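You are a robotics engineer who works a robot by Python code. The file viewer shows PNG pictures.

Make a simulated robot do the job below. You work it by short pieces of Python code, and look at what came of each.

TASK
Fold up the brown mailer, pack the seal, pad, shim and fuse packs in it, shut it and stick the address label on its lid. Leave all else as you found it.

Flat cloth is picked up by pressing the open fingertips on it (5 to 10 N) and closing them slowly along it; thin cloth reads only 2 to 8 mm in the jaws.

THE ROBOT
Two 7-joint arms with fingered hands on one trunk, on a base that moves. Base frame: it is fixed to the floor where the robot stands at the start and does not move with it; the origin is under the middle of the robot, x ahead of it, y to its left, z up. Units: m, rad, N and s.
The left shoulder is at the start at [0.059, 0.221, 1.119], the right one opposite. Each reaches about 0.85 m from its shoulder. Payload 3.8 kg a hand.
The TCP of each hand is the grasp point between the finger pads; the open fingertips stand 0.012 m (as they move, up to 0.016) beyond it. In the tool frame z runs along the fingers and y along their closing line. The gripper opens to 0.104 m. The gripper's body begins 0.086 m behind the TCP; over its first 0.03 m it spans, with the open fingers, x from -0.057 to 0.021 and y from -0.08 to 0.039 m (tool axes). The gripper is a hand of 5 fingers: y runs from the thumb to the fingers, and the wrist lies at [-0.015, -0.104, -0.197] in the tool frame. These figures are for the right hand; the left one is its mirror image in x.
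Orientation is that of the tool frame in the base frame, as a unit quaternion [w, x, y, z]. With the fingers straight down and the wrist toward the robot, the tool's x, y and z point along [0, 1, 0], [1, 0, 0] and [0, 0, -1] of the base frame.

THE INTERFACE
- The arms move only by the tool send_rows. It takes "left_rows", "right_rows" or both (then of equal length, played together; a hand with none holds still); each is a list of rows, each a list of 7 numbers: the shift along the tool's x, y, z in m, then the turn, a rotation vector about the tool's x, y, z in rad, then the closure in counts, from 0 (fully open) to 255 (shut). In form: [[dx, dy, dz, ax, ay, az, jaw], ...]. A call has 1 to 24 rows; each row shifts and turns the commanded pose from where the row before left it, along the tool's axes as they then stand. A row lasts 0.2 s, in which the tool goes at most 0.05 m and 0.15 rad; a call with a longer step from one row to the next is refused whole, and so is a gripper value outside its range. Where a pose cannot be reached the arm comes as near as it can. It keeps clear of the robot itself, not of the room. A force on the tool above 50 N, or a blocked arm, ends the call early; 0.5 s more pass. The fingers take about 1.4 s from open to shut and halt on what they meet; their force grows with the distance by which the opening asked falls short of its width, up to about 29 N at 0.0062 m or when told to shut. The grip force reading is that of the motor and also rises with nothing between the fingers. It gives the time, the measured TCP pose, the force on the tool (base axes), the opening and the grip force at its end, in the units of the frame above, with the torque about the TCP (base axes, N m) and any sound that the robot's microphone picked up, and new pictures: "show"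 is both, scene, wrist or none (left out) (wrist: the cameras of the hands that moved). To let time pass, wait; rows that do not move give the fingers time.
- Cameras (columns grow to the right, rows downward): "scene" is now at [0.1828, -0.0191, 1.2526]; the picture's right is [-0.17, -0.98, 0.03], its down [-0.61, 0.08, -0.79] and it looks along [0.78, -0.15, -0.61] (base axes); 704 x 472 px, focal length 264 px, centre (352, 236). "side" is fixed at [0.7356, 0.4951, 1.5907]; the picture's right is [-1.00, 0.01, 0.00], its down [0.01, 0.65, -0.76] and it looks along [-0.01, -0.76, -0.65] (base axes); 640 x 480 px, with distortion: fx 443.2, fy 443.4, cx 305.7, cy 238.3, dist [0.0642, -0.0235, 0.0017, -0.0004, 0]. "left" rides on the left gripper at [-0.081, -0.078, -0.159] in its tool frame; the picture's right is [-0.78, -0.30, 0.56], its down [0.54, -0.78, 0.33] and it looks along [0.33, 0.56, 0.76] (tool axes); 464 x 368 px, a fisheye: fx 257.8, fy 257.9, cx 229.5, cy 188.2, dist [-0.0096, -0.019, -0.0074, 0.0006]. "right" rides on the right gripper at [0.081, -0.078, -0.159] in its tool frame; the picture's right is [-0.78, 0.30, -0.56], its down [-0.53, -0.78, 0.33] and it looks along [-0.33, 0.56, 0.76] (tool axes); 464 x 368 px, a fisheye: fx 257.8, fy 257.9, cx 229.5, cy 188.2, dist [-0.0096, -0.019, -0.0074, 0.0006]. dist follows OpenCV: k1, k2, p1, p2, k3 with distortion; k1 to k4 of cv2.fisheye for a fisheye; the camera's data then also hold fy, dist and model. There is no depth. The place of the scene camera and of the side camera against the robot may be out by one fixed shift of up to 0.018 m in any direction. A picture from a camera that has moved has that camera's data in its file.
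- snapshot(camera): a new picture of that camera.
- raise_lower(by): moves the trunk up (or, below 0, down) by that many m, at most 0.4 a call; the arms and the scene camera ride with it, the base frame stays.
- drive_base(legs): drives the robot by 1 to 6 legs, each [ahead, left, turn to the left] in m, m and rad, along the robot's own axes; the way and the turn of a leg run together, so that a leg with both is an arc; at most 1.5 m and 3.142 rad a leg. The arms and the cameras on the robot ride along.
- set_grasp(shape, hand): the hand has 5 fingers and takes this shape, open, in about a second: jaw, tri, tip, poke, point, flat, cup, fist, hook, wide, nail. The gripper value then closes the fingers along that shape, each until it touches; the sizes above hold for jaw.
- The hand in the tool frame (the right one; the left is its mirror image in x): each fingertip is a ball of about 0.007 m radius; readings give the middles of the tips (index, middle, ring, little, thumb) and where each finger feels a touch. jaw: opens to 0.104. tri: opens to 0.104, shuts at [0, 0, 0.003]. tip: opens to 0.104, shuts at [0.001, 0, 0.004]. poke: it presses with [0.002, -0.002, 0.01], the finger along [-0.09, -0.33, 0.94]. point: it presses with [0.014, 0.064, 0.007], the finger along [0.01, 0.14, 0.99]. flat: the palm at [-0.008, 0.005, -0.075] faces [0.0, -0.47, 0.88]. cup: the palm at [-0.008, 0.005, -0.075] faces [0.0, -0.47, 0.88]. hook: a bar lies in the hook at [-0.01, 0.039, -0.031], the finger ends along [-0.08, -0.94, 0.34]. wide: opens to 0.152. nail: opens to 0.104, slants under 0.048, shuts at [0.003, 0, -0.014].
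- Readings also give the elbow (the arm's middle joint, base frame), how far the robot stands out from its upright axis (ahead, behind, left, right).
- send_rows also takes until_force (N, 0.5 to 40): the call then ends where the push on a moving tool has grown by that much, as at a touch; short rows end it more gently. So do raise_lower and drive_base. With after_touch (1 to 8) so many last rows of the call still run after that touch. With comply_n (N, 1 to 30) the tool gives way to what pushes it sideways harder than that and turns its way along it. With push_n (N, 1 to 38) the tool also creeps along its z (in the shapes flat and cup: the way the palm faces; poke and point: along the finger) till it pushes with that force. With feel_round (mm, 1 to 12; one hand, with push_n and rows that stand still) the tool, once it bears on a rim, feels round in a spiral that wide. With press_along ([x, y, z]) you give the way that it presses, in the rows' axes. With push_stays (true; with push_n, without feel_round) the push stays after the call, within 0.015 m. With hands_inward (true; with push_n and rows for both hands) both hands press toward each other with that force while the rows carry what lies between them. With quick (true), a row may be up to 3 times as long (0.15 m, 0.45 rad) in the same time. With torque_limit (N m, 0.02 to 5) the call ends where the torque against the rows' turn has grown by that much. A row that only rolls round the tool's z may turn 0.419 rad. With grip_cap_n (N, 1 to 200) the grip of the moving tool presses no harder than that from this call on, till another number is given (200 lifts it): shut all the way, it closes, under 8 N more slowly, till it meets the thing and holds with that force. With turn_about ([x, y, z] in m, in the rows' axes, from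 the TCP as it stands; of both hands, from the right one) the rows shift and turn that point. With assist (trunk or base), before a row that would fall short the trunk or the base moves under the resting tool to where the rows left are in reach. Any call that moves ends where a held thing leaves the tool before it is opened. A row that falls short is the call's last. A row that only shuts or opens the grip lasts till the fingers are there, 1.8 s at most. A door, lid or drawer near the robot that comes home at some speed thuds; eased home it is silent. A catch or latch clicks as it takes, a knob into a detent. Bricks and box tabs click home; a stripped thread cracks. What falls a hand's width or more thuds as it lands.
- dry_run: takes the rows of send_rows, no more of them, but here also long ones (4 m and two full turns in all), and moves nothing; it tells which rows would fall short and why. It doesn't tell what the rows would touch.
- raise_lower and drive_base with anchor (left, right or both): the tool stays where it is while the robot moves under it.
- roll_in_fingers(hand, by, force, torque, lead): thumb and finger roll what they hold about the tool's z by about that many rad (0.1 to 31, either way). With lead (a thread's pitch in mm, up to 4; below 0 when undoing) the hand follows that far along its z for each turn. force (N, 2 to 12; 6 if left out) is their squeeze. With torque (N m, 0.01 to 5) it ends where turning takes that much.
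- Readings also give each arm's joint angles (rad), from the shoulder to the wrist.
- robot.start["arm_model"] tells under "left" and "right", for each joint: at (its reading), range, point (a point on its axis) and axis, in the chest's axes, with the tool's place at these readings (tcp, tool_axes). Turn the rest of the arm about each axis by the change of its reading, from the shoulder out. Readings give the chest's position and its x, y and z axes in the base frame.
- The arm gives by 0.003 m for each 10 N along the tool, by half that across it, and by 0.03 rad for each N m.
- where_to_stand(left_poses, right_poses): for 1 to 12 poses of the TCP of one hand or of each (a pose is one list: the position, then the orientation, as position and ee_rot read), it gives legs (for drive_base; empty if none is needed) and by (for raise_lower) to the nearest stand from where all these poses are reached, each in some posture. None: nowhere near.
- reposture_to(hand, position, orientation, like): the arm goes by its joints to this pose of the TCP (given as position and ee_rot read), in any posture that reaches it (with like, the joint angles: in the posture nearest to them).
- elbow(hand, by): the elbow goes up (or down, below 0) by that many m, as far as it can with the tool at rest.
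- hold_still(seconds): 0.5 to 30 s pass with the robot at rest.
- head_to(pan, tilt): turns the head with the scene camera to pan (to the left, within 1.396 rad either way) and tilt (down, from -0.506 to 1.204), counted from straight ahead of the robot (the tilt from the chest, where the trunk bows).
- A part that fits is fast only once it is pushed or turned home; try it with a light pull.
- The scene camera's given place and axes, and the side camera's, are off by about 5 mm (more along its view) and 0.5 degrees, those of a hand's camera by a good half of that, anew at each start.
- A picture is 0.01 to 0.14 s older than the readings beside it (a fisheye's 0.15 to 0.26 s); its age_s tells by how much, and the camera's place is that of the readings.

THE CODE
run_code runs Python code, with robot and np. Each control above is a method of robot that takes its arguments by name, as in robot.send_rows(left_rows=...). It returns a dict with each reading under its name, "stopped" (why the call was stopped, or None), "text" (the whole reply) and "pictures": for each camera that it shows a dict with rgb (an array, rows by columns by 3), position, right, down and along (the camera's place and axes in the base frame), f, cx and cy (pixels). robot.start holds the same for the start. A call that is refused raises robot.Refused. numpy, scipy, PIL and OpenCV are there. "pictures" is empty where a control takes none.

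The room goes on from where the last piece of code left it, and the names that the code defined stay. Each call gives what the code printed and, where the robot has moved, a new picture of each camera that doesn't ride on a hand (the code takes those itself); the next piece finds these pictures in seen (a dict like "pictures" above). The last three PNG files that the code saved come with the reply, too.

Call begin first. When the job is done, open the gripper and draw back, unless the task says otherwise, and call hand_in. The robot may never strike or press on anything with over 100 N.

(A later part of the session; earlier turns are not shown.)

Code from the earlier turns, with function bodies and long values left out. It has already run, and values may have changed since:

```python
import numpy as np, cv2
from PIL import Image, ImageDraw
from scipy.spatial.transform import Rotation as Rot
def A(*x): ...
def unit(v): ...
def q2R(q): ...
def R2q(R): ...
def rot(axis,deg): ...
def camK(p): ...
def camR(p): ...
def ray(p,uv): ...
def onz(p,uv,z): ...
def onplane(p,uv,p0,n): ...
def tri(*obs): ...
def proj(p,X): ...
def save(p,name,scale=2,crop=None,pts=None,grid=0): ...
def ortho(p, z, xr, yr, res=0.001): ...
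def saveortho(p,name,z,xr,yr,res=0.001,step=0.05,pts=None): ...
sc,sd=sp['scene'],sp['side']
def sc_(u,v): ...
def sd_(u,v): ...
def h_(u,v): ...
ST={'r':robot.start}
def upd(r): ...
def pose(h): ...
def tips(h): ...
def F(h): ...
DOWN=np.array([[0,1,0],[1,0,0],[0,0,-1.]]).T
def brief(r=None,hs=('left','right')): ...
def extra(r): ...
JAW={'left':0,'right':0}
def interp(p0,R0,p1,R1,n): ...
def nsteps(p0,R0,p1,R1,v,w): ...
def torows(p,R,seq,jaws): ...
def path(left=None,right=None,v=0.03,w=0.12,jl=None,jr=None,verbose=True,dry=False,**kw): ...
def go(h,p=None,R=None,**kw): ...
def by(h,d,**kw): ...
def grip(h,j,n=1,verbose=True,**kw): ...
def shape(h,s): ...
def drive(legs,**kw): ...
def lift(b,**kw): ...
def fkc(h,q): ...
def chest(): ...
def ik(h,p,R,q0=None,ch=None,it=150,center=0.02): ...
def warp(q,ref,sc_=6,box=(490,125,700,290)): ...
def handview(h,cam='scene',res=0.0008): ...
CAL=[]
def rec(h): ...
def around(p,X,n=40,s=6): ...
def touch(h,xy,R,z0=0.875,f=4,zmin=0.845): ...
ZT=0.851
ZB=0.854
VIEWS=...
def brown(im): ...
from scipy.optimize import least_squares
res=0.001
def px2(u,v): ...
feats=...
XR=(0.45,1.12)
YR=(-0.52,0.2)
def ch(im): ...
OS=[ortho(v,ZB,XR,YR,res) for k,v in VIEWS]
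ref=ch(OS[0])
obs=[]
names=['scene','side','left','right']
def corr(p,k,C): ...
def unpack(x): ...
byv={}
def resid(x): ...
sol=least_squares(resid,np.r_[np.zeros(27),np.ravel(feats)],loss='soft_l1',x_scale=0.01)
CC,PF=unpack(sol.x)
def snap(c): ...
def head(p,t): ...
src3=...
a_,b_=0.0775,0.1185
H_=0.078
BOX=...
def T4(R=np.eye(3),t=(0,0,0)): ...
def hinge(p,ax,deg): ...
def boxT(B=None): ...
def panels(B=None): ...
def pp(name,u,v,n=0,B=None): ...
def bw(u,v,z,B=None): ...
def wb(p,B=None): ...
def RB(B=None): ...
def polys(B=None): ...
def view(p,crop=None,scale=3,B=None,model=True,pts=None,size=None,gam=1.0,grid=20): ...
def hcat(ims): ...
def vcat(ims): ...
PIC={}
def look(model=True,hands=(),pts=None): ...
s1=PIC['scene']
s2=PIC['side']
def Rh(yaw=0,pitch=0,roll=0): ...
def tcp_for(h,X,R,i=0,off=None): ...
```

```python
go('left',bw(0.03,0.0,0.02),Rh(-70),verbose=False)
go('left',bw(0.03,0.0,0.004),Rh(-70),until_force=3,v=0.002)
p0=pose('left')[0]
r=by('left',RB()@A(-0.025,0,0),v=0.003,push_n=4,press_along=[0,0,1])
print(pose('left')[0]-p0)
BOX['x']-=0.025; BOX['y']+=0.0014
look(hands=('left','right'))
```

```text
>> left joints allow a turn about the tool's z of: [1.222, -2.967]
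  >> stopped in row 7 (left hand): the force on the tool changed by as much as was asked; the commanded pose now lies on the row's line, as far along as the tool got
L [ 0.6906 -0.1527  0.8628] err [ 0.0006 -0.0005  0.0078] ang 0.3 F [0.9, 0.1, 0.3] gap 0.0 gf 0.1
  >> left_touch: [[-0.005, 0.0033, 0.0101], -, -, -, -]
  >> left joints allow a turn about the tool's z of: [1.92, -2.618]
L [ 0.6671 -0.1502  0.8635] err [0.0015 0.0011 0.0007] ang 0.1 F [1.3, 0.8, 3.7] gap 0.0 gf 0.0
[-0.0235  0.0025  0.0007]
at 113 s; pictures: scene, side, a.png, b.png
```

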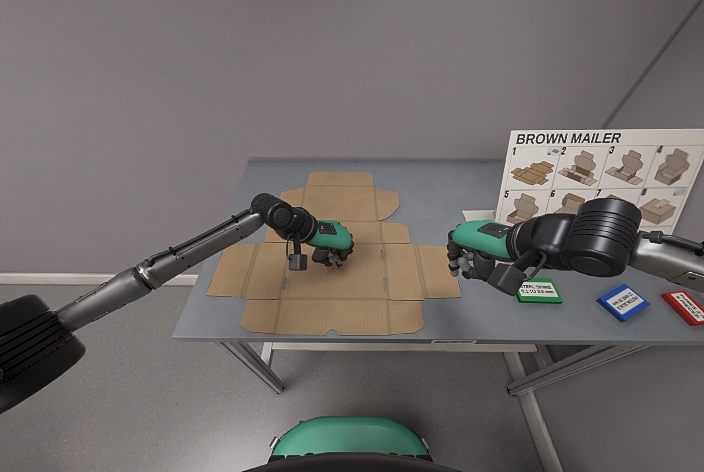

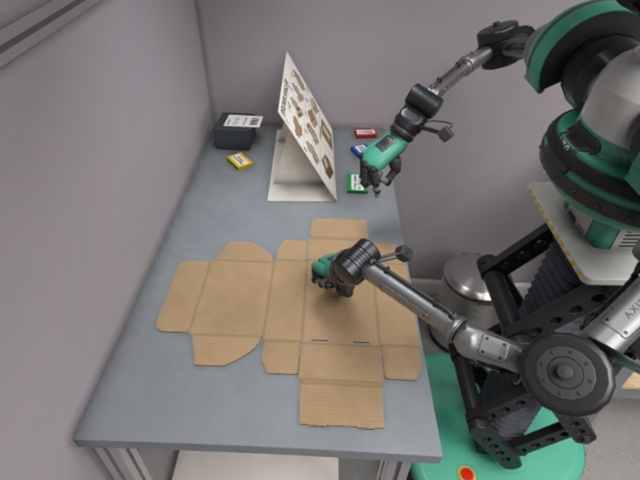

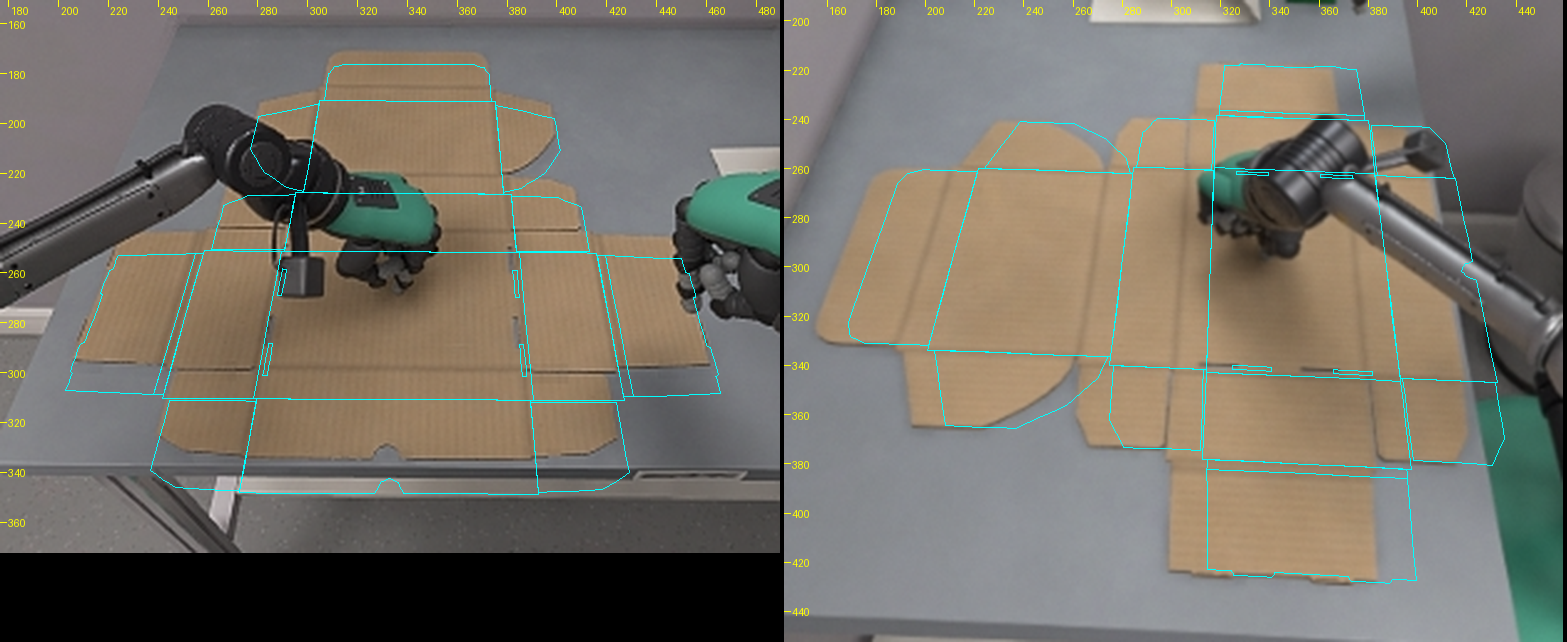

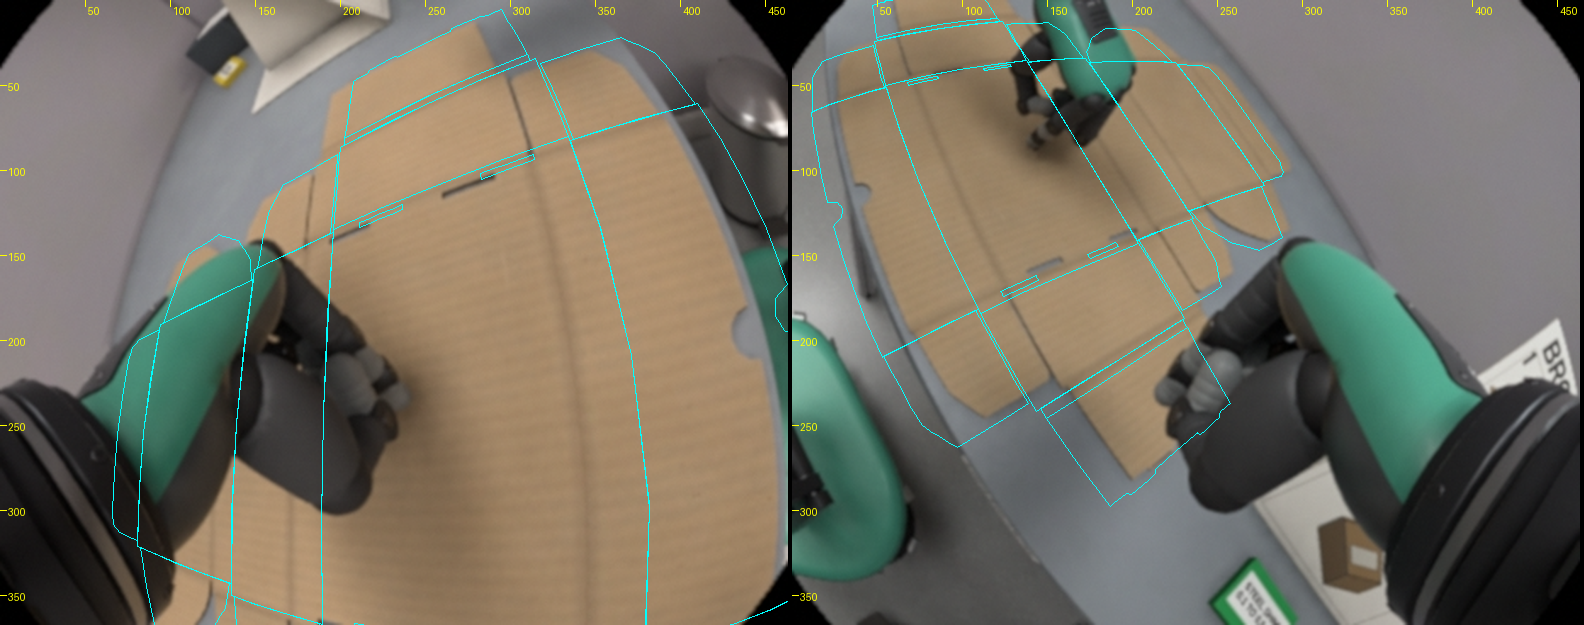

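```python
BOX['x']=0.660; BOX['y']=-0.1505
by('left',[0,0,0.04],verbose=False)
shape('left','flat')
print(ST['r']['left_fingertips'])
R_=Rh(-60,-8)
go('left',tcp_for('left',bw(0.03,0,0.025),R_,1),R_)
go('left',tcp_for('left',bw(0.03,0,0.0),R_,1),R_,until_force=3,v=0.002)
t0=tips('left')[1]; print(wb(tips('left')))
r=by('left',RB()@A(-0.025,0,0),v=0.003,push_n=4,press_along=list(R_.T@A(0,0,-1)))
print(tips('left')[1]-t0)
look()
```

```text
[[-0.0109, 0.0906, -0.0184], [0.0103, 0.0999, -0.0123], [0.0324, 0.0928, -0.0184], [0.057, 0.065, -0.0278], [-0.0444, 0.0551, -0.0455]]
  >> left joints allow a turn about the tool's z of: [2.793, -1.92]
L [ 0.6346 -0.0646  0.8772] err [-0.0008  0.0024 -0.0005] ang 0.3 F [0.3, -0.8, 0.2] gap 0.0 gf 0.1
  >> left_touch: [-, [0.0098, 0.1078, -0.0151], -, -, -]
  >> left joints allow a turn about the tool's z of: [2.793, -2.094]
  >> stopped in row 15 (left hand): the force on the tool changed by as much as was asked; the commanded pose now lies on the row's line, as far along as the tool got
L [ 0.6356 -0.0616  0.8527] err [ 0.0037 -0.0009  0.0058] ang 0.6 F [-0.3, 1.1, 1.1] gap 0.0 gf 0.0
[[ 0.0089 -0.0005  0.01  ]
 [ 0.0336 -0.0022  0.0081]
 [ 0.048   0.0178  0.0134]
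 [ 0.0592  0.0454  0.0284]
 [-0.0335  0.0133  0.0407]]
  >> left_touch: [-, [0.0102, 0.1101, -0.0177], -, -, -]
  >> left joints allow a turn about the tool's z of: [2.967, -2.443]
L [ 0.6101 -0.0605  0.8507] err [-0.0005 -0.0003 -0.002 ] ang 0.3 F [0.3, -0.3, 2.8] gap 0.0 gf 0.1
[-0.0237 -0.0011  0.0011]
at 122 s; pictures: scene, side, a.png
```

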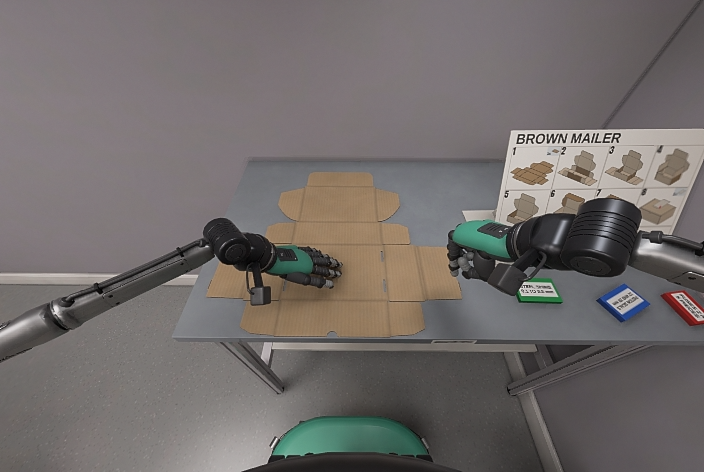

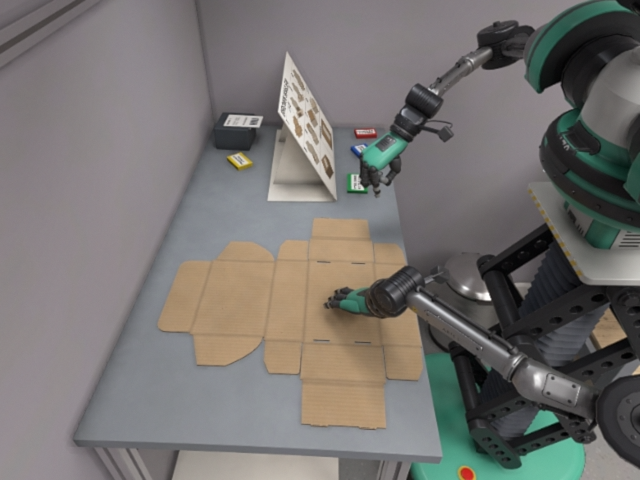

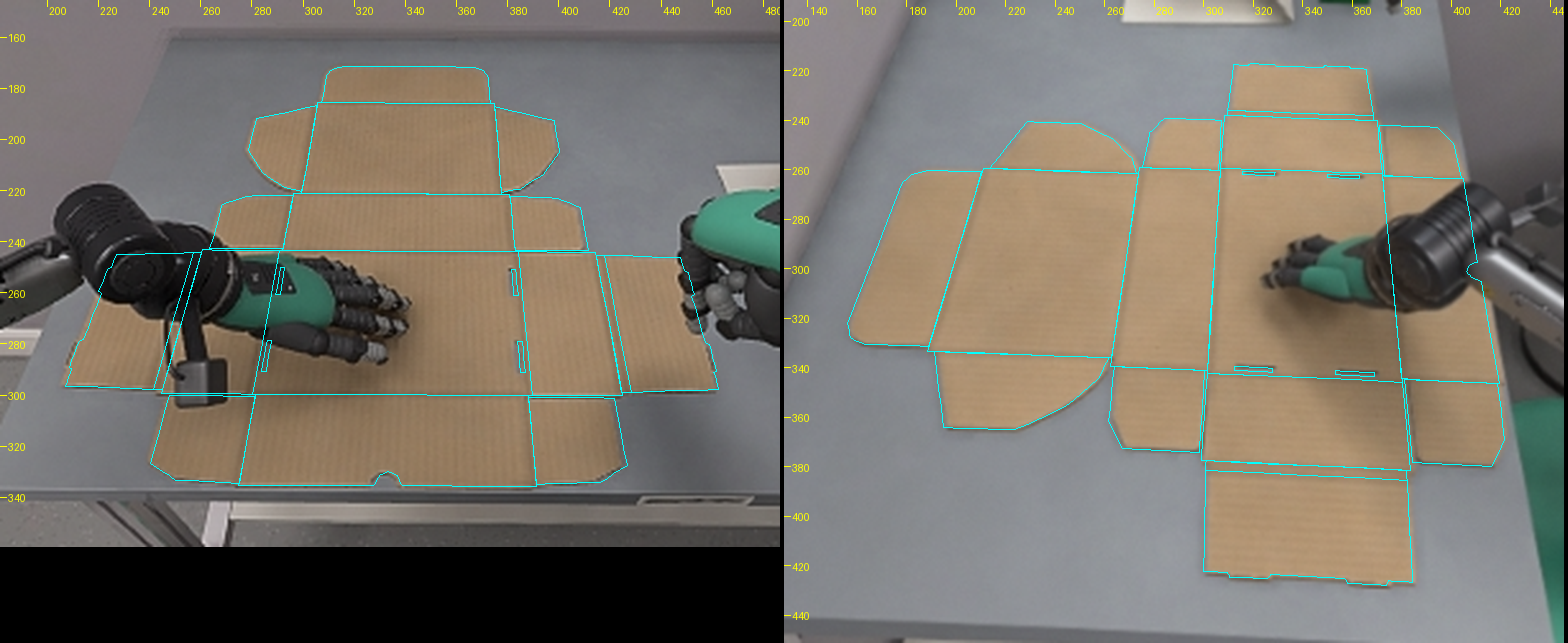

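```python
by('left',[0,0,0.05],verbose=False)
shape('left','jaw')
R_=Rh(-70,0)
go('left',bw(0.03,0.0,0.03),R_,verbose=False)
go('left',bw(0.03,0.0,0.0),R_,until_force=4,v=0.002)
t0=tips('left')[1]; print(wb(tips('left')))
r=by('left',RB()@A(-0.022,0,0),v=0.003,push_n=7,press_along=[0,0,1])
print(tips('left')[1]-t0, ST['r']['left_fingertips'])
look()
```

```text
>> left_touch: [-, [0.0085, 0.0621, 0.0118], -, -, -]
  >> left joints allow a turn about the tool's z of: [1.396, -2.793]
  >> stopped in row 12 (left hand): the force on the tool changed by as much as was asked; the commanded pose now lies on the row's line, as far along as the tool got
L [ 0.6898 -0.1538  0.8644] err [-0.0002 -0.0016  0.0134] ang 0.4 F [0.6, 0.2, 0.6] gap 0.097 gf 0.1
[[ 0.0449 -0.0596  0.0105]
 [ 0.0602 -0.0529  0.0098]
 [ 0.0775 -0.048   0.0137]
 [ 0.0899 -0.0395  0.0332]
 [ 0.0094  0.0545  0.0126]]
  >> left_touch: [-, [0.0084, 0.0629, 0.0106], -, -, [-0.0001, -0.0586, 0.0098]]
  >> left joints allow a turn about the tool's z of: [1.745, -2.618]
L [ 0.6677 -0.1527  0.864 ] err [-0.0001 -0.0001 -0.0004] ang 1.0 F [2.3, -0.9, 6.6] gap 0.0948 gf 0.0
[-0.0209  0.0001  0.0014] [[-0.006, 0.0595, 0.0033], [0.0114, 0.0599, 0.0032], [0.0286, 0.06, 0.0], [0.0432, 0.0564, -0.0195], [-0.0004, -0.0594, 0.001]]
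at 130 s; pictures: scene, side, a.png
```

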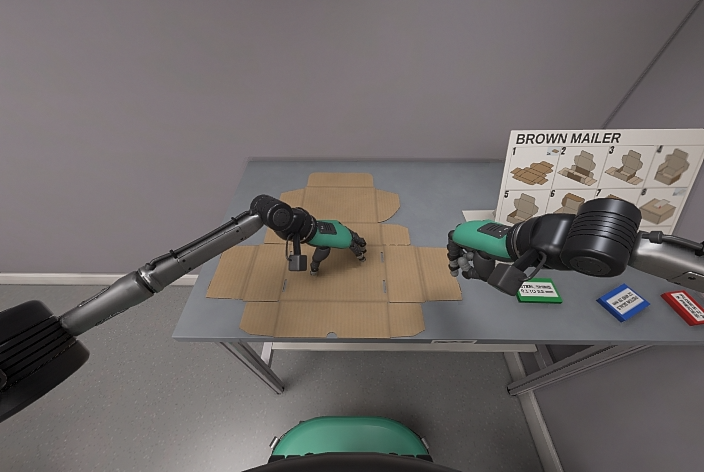

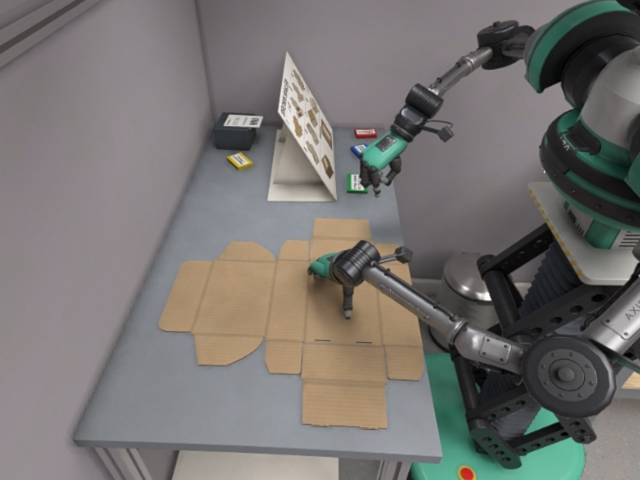

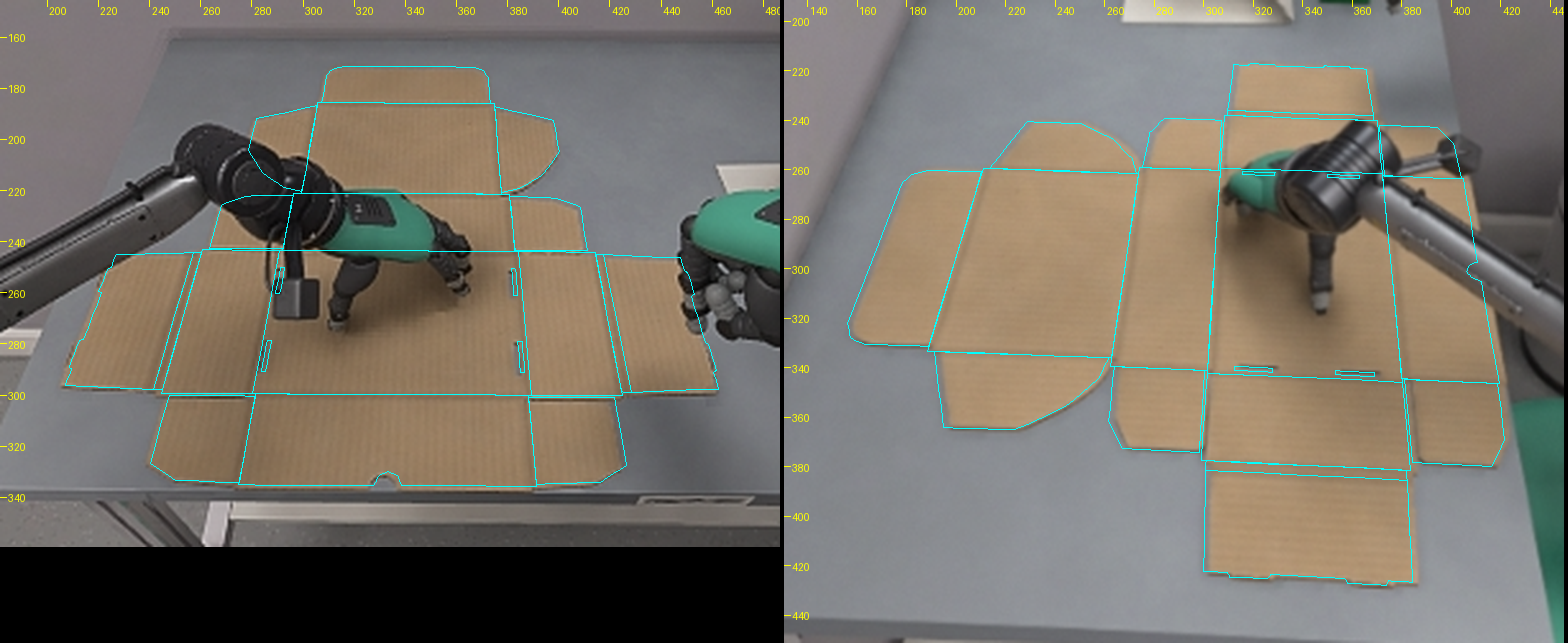

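```python
by('left',[0,0,0.06],verbose=False)
shape('left','flat')
R_=Rh(-70,17)
go('left',tcp_for('left',bw(0.03,0,0.03),R_,1),R_)
go('left',tcp_for('left',bw(0.03,0,0.0),R_,1),R_,until_force=3,v=0.002)
t0=tips('left')[1]; print(wb(tips('left')))
r=by('left',RB()@A(-0.02,0,0),v=0.003,push_n=4,press_along=list(R_.T@A(0,0,-1)))
print(tips('left')[1]-t0,ST['r']['left_fingertips'])
look()
```

```text
>> left joints allow a turn about the tool's z of: [2.443, -0.349]
L [ 0.6506 -0.067   0.8372] err [-0.0014 -0.0021  0.0018] ang 0.4 F [0.3, -0.7, 0.1] gap 0.0001 gf 0.1
  >> left_touch: [-, [0.0102, 0.1043, -0.0155], -, -, -]
  >> left joints allow a turn about the tool's z of: [2.443, -0.349]
  >> stopped in row 16 (left hand): the force on the tool changed by as much as was asked; the commanded pose now lies on the row's line, as far along as the tool got
L [ 0.6518 -0.0657  0.8074] err [-0.0004 -0.0024  0.0059] ang 0.3 F [0.8, -0.3, 1.3] gap 0.0001 gf 0.0
[[ 0.0052  0.0003  0.0102]
 [ 0.029  -0.0031  0.0075]
 [ 0.0471  0.0146  0.0085]
 [ 0.0594  0.0457  0.0111]
 [-0.0373  0.0342  0.0182]]
  >> left_touch: [[-0.0124, 0.0959, -0.0191], [0.0097, 0.1049, -0.014], -, -, -]
  >> left joints allow a turn about the tool's z of: [2.443, -0.349]
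L [ 0.6334 -0.0652  0.8066] err [ 0.0016 -0.0006 -0.0008] ang 0.4 F [1.3, -0.8, 3.3] gap 0.0001 gf 0.1
[-0.0174  0.0018 -0.0002] [[-0.0127, 0.0961, -0.0253], [0.0103, 0.1066, -0.0205], [0.0326, 0.0975, -0.0242], [0.0554, 0.0734, -0.0326], [-0.0401, 0.0553, -0.0474]]
at 141 s; pictures: scene, side, a.png
```

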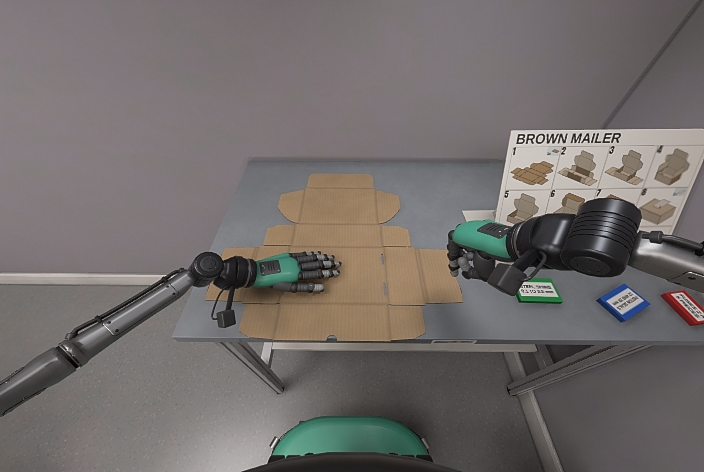

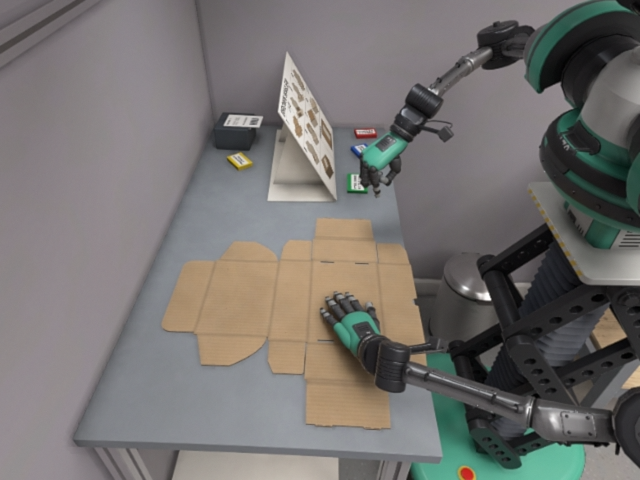

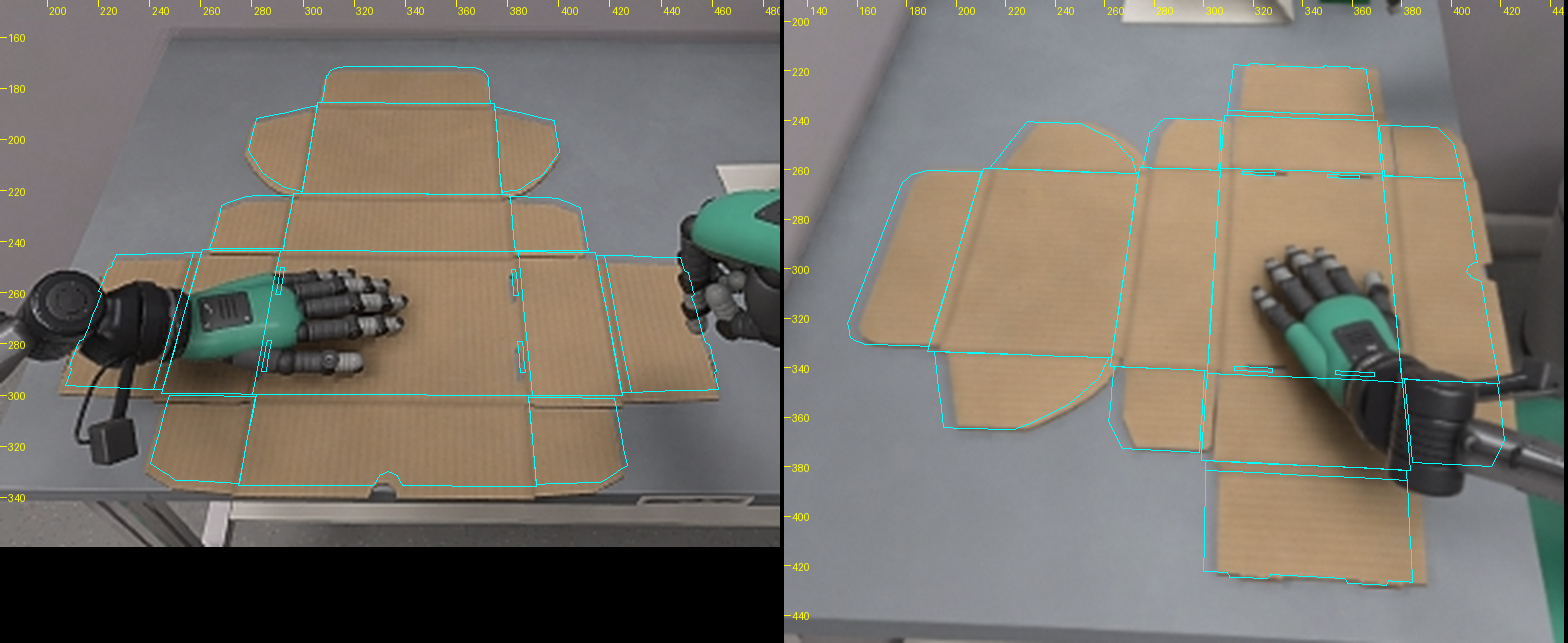

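```python
r=by('left',RB()@A(-0.022,0,0),v=0.003,push_n=9,press_along=list(R_.T@A(0,0,-1)))
src4=r'''
from scipy.optimize import minimize
def brownmask(rgb):
    f=cv2.GaussianBlur(rgb.astype(np.float32),(0,0),0.6)+4
    b=(f[...,0]-f[...,2])/(f[...,0]+f[...,2]); g=(f[...,1]-f[...,2])/(f[...,1]+f[...,2])
    m=np.clip((b-0.03)/0.14,0,1)
    occ=((f.max(2)<75)&(b<0.08))|(f[...,1]-f[...,0]>22)
    occ=cv2.dilate(occ.astype(np.uint8),np.ones((5,5),np.uint8))>0
    return m,~occ
def silh(p,B,crop,ss=3):
    im=np.zeros(((crop[3]-crop[1])*ss,(crop[2]-crop[0])*ss),np.uint8)
    for k,X in polys(B).items():
        if k.startswith('slot'): continue
        if p.get('model')=='fisheye':
            X=np.vstack([X,X[:1]]); X=np.vstack([np.linspace(X[i],X[i+1],5) for i in range(len(X)-1)])
        uv=(proj(p,X)+0.5-A(crop[0],crop[1]))*ss-0.5
        cv2.fillPoly(im,[np.round(uv*16).astype(np.int32)],255,cv2.LINE_AA,4)
    im=cv2.resize(im,None,fx=1/ss,fy=1/ss,interpolation=cv2.INTER_AREA)
    return cv2.GaussianBlur(im.astype(np.float32)/255,(0,0),0.7)
def fit(keys,cams=('scene','side'),apply=True,rounds=2):
    data=[]
    for c in cams:
        p=PIC[c]; uv=proj(p,np.vstack(list(polys().values()))); h,w=p['rgb'].shape[:2]
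        crop=(max(0,int(uv[:,0].min())-30),max(0,int(uv[:,1].min())-30),min(w,int(uv[:,0].max())+30),min(h,int(uv[:,1].max())+30))
        m,ok=brownmask(p['rgb'][crop[1]:crop[3],crop[0]:crop[2]]); data.append((p,crop,m,ok))
    sc_=A([0.003 if k in 'xyz' else (1 if k in('yaw','pitch','roll') else 5) for k in keys]); x0=A([BOX[k] for k in keys])
    def res(x):
        B=dict(BOX); B.update(zip(keys,x0+x*sc_))
        return np.concatenate([((silh(p,B,crop)-m)*ok).ravel() for p,crop,m,ok in data]+[0.3*x])
    x=np.zeros(len(keys)); r0=res(x); c0=r0@r0
    for it in range(14):
        h=1.0 if it<6 else 0.4
        J=np.stack([(res(x+h*e)-res(x-h*e))/(2*h) for e in np.eye(len(keys))],1)
        dx=-np.linalg.solve(J.T@J+0.1*np.eye(len(keys)),J.T@r0); best=None
        for s in (0.5,1,2,4):
            r1=res(x+s*dx)
            if r1@r1<c0: c0=r1@r1;best=(s,r1)
        if best is None:
            if it>=6: break
            continue
        x=x+best[0]*dx; r0=best[1]
        if np.abs(dx).max()<0.03 and it>6: break
    out={k:round(float(v),4 if k in 'xyz' else 1) for k,v in zip(keys,x0+x*sc_)}
    if apply: BOX.update(out)
    print('fit',out,'cost %.0f'%c0); return out
def show(model=True,hands=(),pts=None):
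    Image.fromarray(hcat([view(PIC[c],model=model,size=(780,700),pts=pts) for c in('scene','side')])).save('a.png')
    if hands: Image.fromarray(hcat([view(PIC[c],crop=(0,0,464,368),scale=1.7,model=model,pts=pts,grid=50) for c in hands])).save('b.png')
def lookfit(keys,hands=(),cams=('scene','side'),**kw):
    for c in ('scene','side')+tuple(hands): PIC[c]=snap(c)
    fit(keys,cams); show(hands=hands,**kw)
'''
open('lib4.py','w').write(src4); exec(src4)
BOX['x']=0.645
lookfit(['x','y','yaw'])
```

```text
>> left_touch: [[-0.0107, 0.0938, -0.0201], [0.0115, 0.1055, -0.0166], [0.033, 0.0965, -0.0197], -, -]
  >> left joints allow a turn about the tool's z of: [2.618, -0.349]
L [ 0.6133 -0.0649  0.8044] err [ 0.0019 -0.0009 -0.0022] ang 1.0 F [2.9, -0.5, 8.7] gap 0.0961 gf 0.0
fit {'x': 0.6448, 'y': -0.1477, 'yaw': -3.5} cost 516
at 143 s; pictures: scene, side, a.png
```

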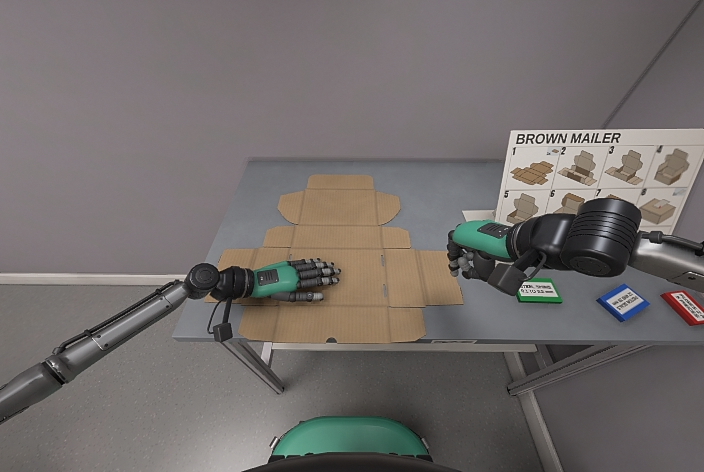

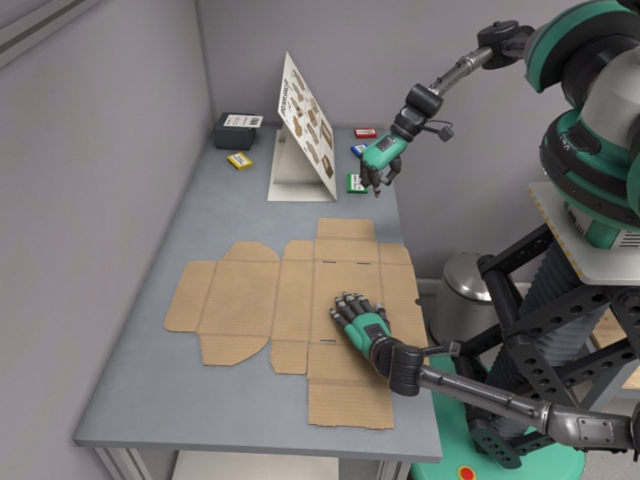

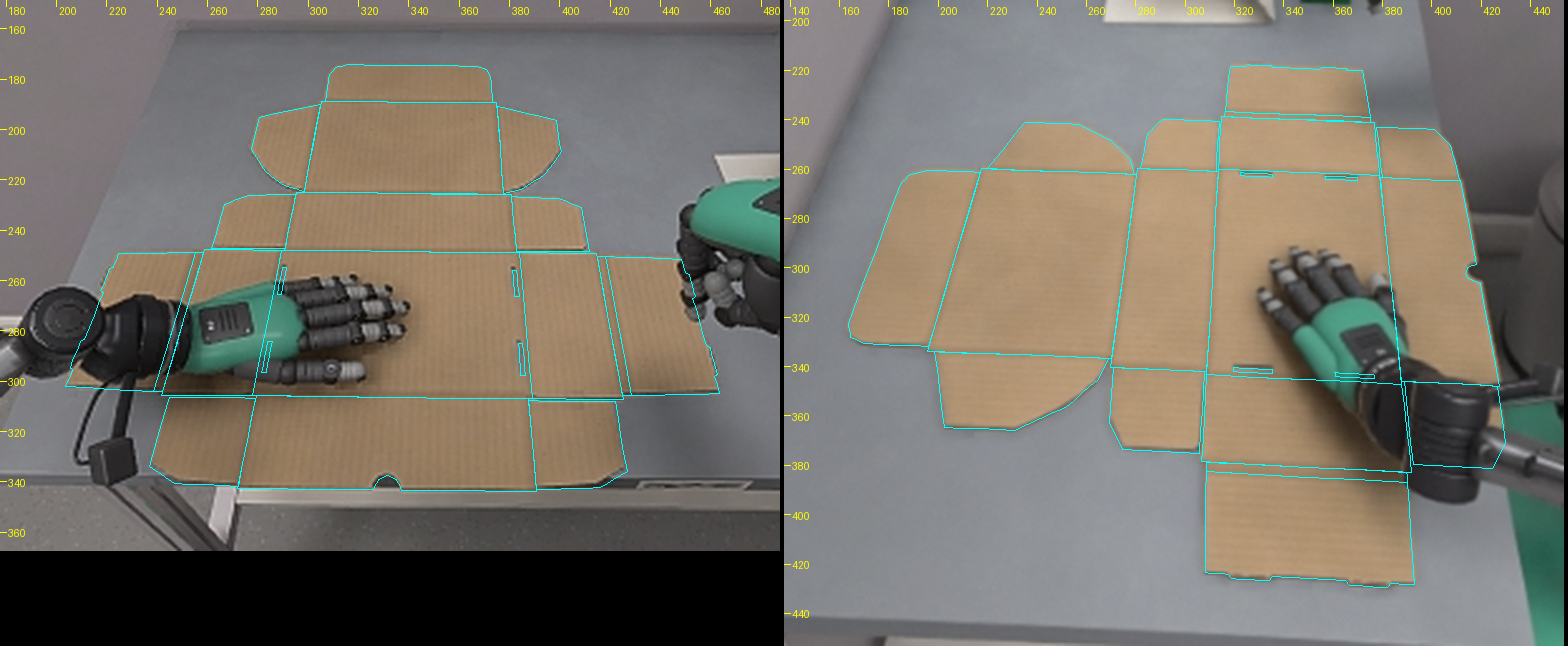

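```python
by('left',[0,0,0.07],verbose=False)
go('left',bw(0.01,0.08,0.06),Rh(-80),verbose=False)
shape('left','poke')
def hold(h,u,v,R,f=10,z0=0.025):
    go(h,bw(u,v,z0),R,verbose=False)
    go(h,bw(u,v,0.004),R,until_force=3,v=0.003,verbose=False)
    r=grip(h,JAW[h],n=6,push_n=f,press_along=[float(x) for x in R.T@A(0,0,-1)],push_stays=True,verbose=False)
    print('hold',wb(pose(h)[0]),F(h))
hold('left',0.01,0.085,Rh(-80))
shape('right','nail'); grip('right',135)
TH=A(ST['r']['right_fingertips'][4]); print(TH)
R_=Rh(15,30)
P1=tcp_for('right',bw(-0.19,-0.05,0.06),R_,4); P2=tcp_for('right',bw(-0.175,-0.05,-0.010),R_,4)
print(ik('right',P2,R_)[:4])
path(right=[(P1,R_),(P2,R_)],dry=True)
```

```text
hold [0.012  0.0867 0.0127] [ 1.1 -2.   8.6]
R [0.5647, -0.3667, 0.9766] F [-0.6, 0.2, 0.7] gap 0.049 gf 0.0 nail q [0.463, 1.344, -0.777, 2.365, 0.871, -0.915, 0.539]
  >> left_mean force: [0.14, -2.25, 8.71]
  >> left_still pressing with: 10
  >> left_touch: [[-0.0062, -0.0069, 0.0072], -, -, -, -]
  >> right_mean force: [-0.04, -0.03, 0.09]
  >> right joints allow a turn about the tool's z of: [1.222, -3.665]
[ 0.0011 -0.0318 -0.0138]
(array([-0.1336,  0.6046, -1.1023,  2.0858, -1.0356, -0.9396,  1.393 ]), np.float64(5.055654411455195e-06), np.float64(0.0001606253129773533), np.float64(0.42747321295981777))
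right hand would fall short: row 1 (row 1: joint 4 at its end (1 is at the shoulder); short by 0.125 m and 0.349 rad; another posture of the arm reaches the last pose; with assist the robot looks for a place from which the rows are in reach)
right fingertips at the last pose, as now bent (base frame): [[0.522, -0.176, 0.871], [0.477, -0.196, 0.883], [0.474, -0.213, 0.888], [0.472, -0.224, 0.894], [0.468, -0.187, 0.84]]
at 154 s; pictures: scene, side
```

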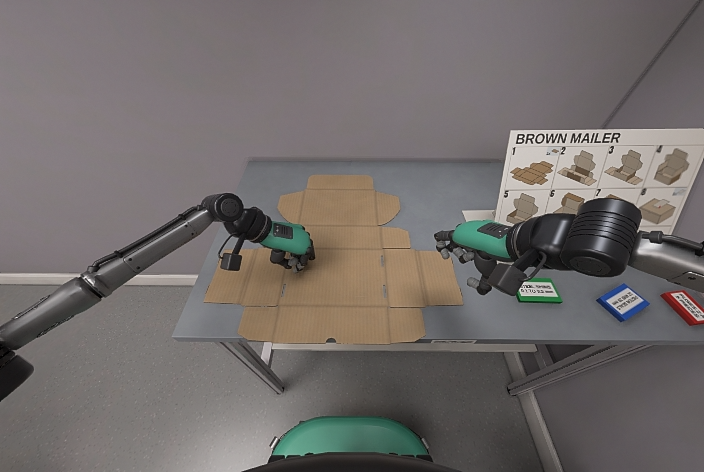

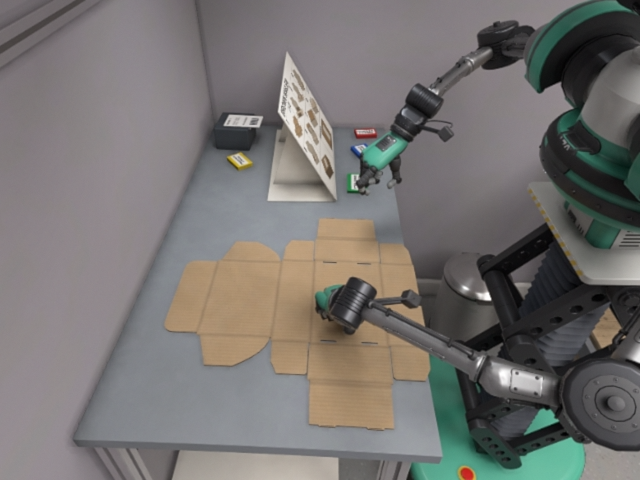

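```python
def arcF(th,r=0.062,off=0.009,v=-0.05):
    t=np.radians(th); return bw(-a_-r*np.cos(t)-off*np.sin(t),v,0.0015+r*np.sin(t)-off*np.cos(t))
for yaw in (25,40):
    R_=Rh(yaw,28)
    W=[(tcp_for('right',bw(-0.10,-0.15,0.04),Rh(yaw,10),4),Rh(yaw,10)),(tcp_for('right',bw(-0.18,-0.05,0.025),R_,4),R_),(tcp_for('right',bw(-0.175,-0.05,-0.010),R_,4),R_)]
    for th,pt in((30,20),(60,10),(90,10),(130,10)): W.append((tcp_for('right',arcF(th),Rh(yaw,pt),4),Rh(yaw,pt)))
    print(yaw,[ik('right',*w)[0][3].round(2) for w in W]); path(right=W,dry=True)
```

```text
25 [np.float64(2.25), np.float64(2.24), np.float64(2.12), np.float64(2.19), np.float64(2.2), np.float64(2.15), np.float64(2.01)]
every row is in reach
right fingertips at the last pose, as now bent (base frame): [[0.656, -0.173, 0.915], [0.622, -0.197, 0.943], [0.624, -0.213, 0.95], [0.626, -0.224, 0.957], [0.598, -0.195, 0.905]]
40 [np.float64(2.21), np.float64(2.25), np.float64(2.13), np.float64(2.18), np.float64(2.19), np.float64(2.13), np.float64(1.98)]
every row is in reach
right fingertips at the last pose, as now bent (base frame): [[0.648, -0.159, 0.915], [0.622, -0.19, 0.943], [0.628, -0.206, 0.95], [0.633, -0.216, 0.957], [0.598, -0.195, 0.905]]
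at 154 s; pictures: scene, side
```

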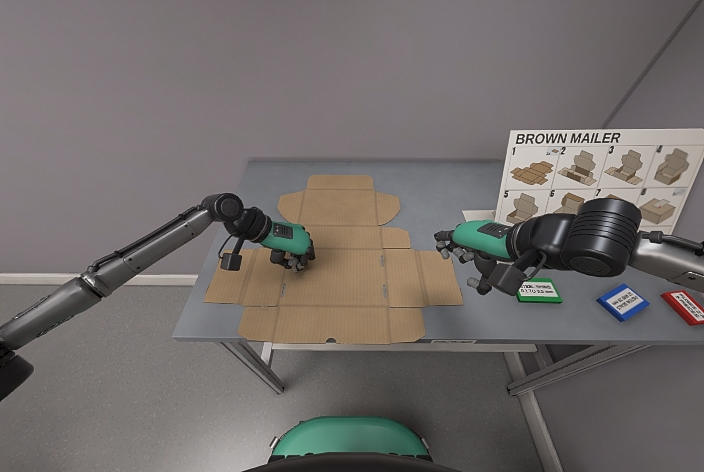

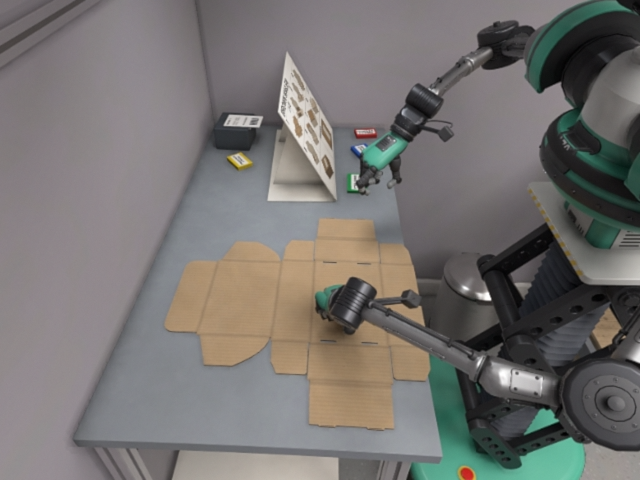

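```python
def extra(r):
    std=('time','position','ee_rot','contact_force','moment','finger_gap','gripper_force','shape','fingertips','joint angles','elbow')
    for l in r['text'].split('\n'):
        k=l.split(':')[0]
        if k.replace('left_','').replace('right_','') in std or k in('trunk travel left (down, up)','robot x, y, heading','stands out','chest position','chest axes','head pan, tilt') or 'joints allow a turn' in k: continue
        if l.strip(): print('  >>',l[:260])
def tw(h,X,R,i=0): return (tcp_for(h,X,R,i),R)
yaw=25; R_=Rh(yaw,28)
path(right=[tw('right',bw(-0.10,-0.15,0.04),Rh(yaw,10),4),tw('right',bw(-0.18,-0.05,0.025),R_,4)])
path(right=[tw('right',bw(-0.178,-0.05,-0.011),R_,4)],v=0.01,until_force=3)
path(right=[tw('right',bw(-0.150,-0.05,-0.011),R_,4)],v=0.003,until_force=2)
print(wb(tips('right')))
look(hands=('right',))
```

```text
>> left_still pressing with: 10
  >> left_touch: [[-0.0072, -0.0073, 0.0076], -, -, -, -]
R [ 0.4951 -0.1738  0.8771] err [ 0.0005  0.0012 -0.0016] ang 0.4 F [0.1, -0.5, -0.6] gap 0.049 gf 0.0
  >> left_still pressing with: 10
  >> left_touch: [[-0.0067, -0.0073, 0.008], -, -, -, -]
R [ 0.4976 -0.1747  0.8434] err [0.001  0.0004 0.0007] ang 0.3 F [-0.3, -0.7, -0.1] gap 0.049 gf 0.1
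  >> left_still pressing with: 10
  >> left_touch: [[-0.0077, -0.0073, 0.0082], -, -, -, -]
  >> right_touch: [-, -, -, -, [-0.0022, -0.0281, -0.0042]]
R [ 0.5227 -0.1781  0.8428] err [-0.0019 -0.0013  0.0001] ang 0.4 F [-1.0, -0.1, 0.3] gap 0.049 gf 0.0
[[-0.1022 -0.0281  0.0184]
 [-0.1398 -0.0566  0.0314]
 [-0.1382 -0.0738  0.0367]
 [-0.1377 -0.0864  0.042 ]
 [-0.1518 -0.0514 -0.0109]]
at 162 s; pictures: scene, side, a.png, b.png
```

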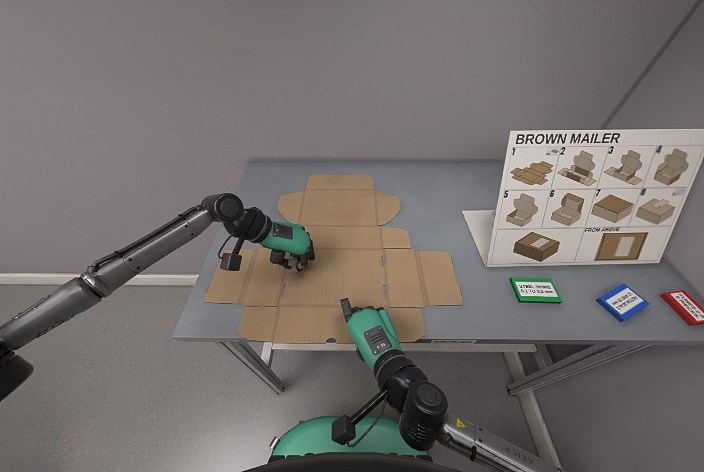

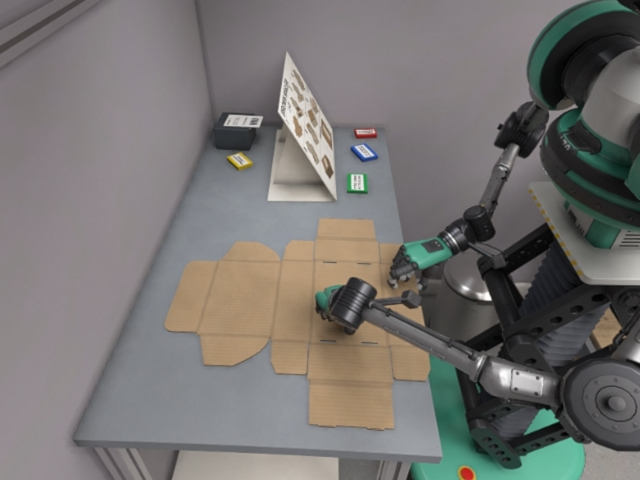

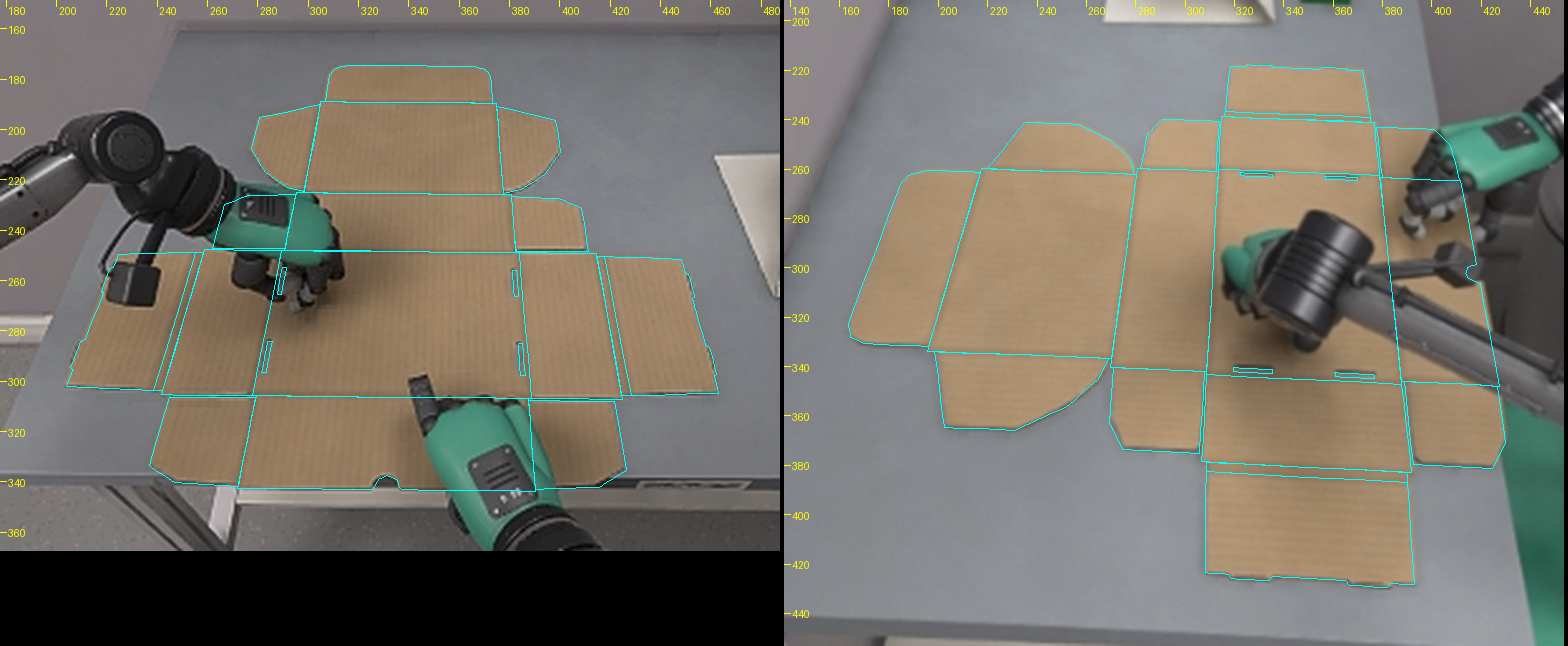

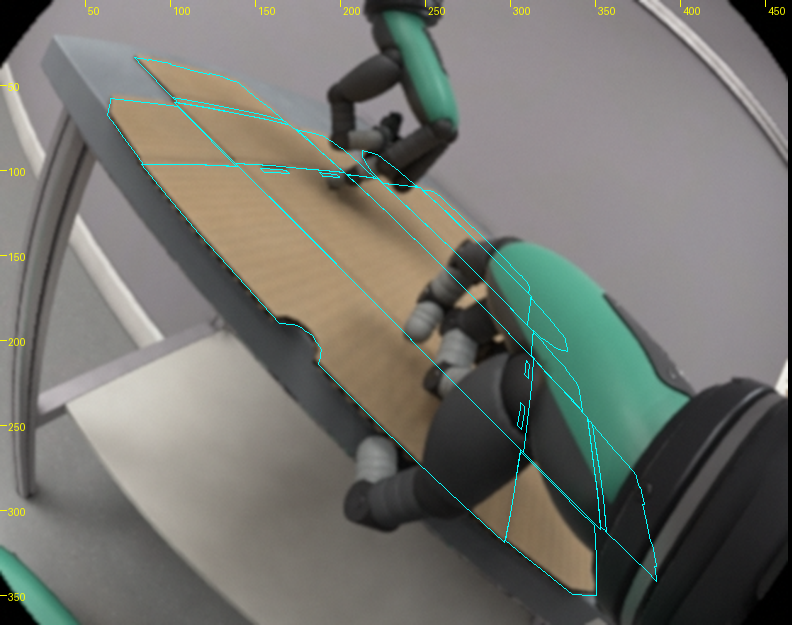

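```python
def meanF(h,s=1.0):
    r=upd(robot.hold_still(seconds=s)); return A(r[h+'_mean force']), r.get(h+'_touch')
W=[tw('right',bw(-0.152,-0.05,0.0),R_,4),tw('right',bw(-0.150,-0.05,0.010),R_,4)]
W+=[tw('right',arcF(th,0.066),Rh(yaw,pt),4) for th,pt in((25,24),(35,20),(50,15))]
path(right=W,v=0.006)
print(meanF('right'))
BOX['F']=50
lookfit(['x','y','yaw','F'],hands=('right','left'))
```

```text
>> left_still pressing with: 10
  >> left_touch: [[-0.0084, -0.0113, 0.004], -, -, -, -]
  >> right_touch: [-, -, -, -, [0.0004, -0.0291, -0.017]]
R [ 0.5479 -0.1795  0.8904] err [ 0.0004 -0.0012 -0.0018] ang 0.5 F [-3.1, -1.5, -4.0] gap 0.0493 gf 0.0
(array([-3.07, -1.56, -3.8 ]), [None, None, None, None, [0.0007, -0.0283, -0.0189]])
fit {'x': 0.654, 'y': -0.1462, 'yaw': 1.2, 'F': 31.5} cost 3436
at 166 s; pictures: scene, side, a.png, b.png
```

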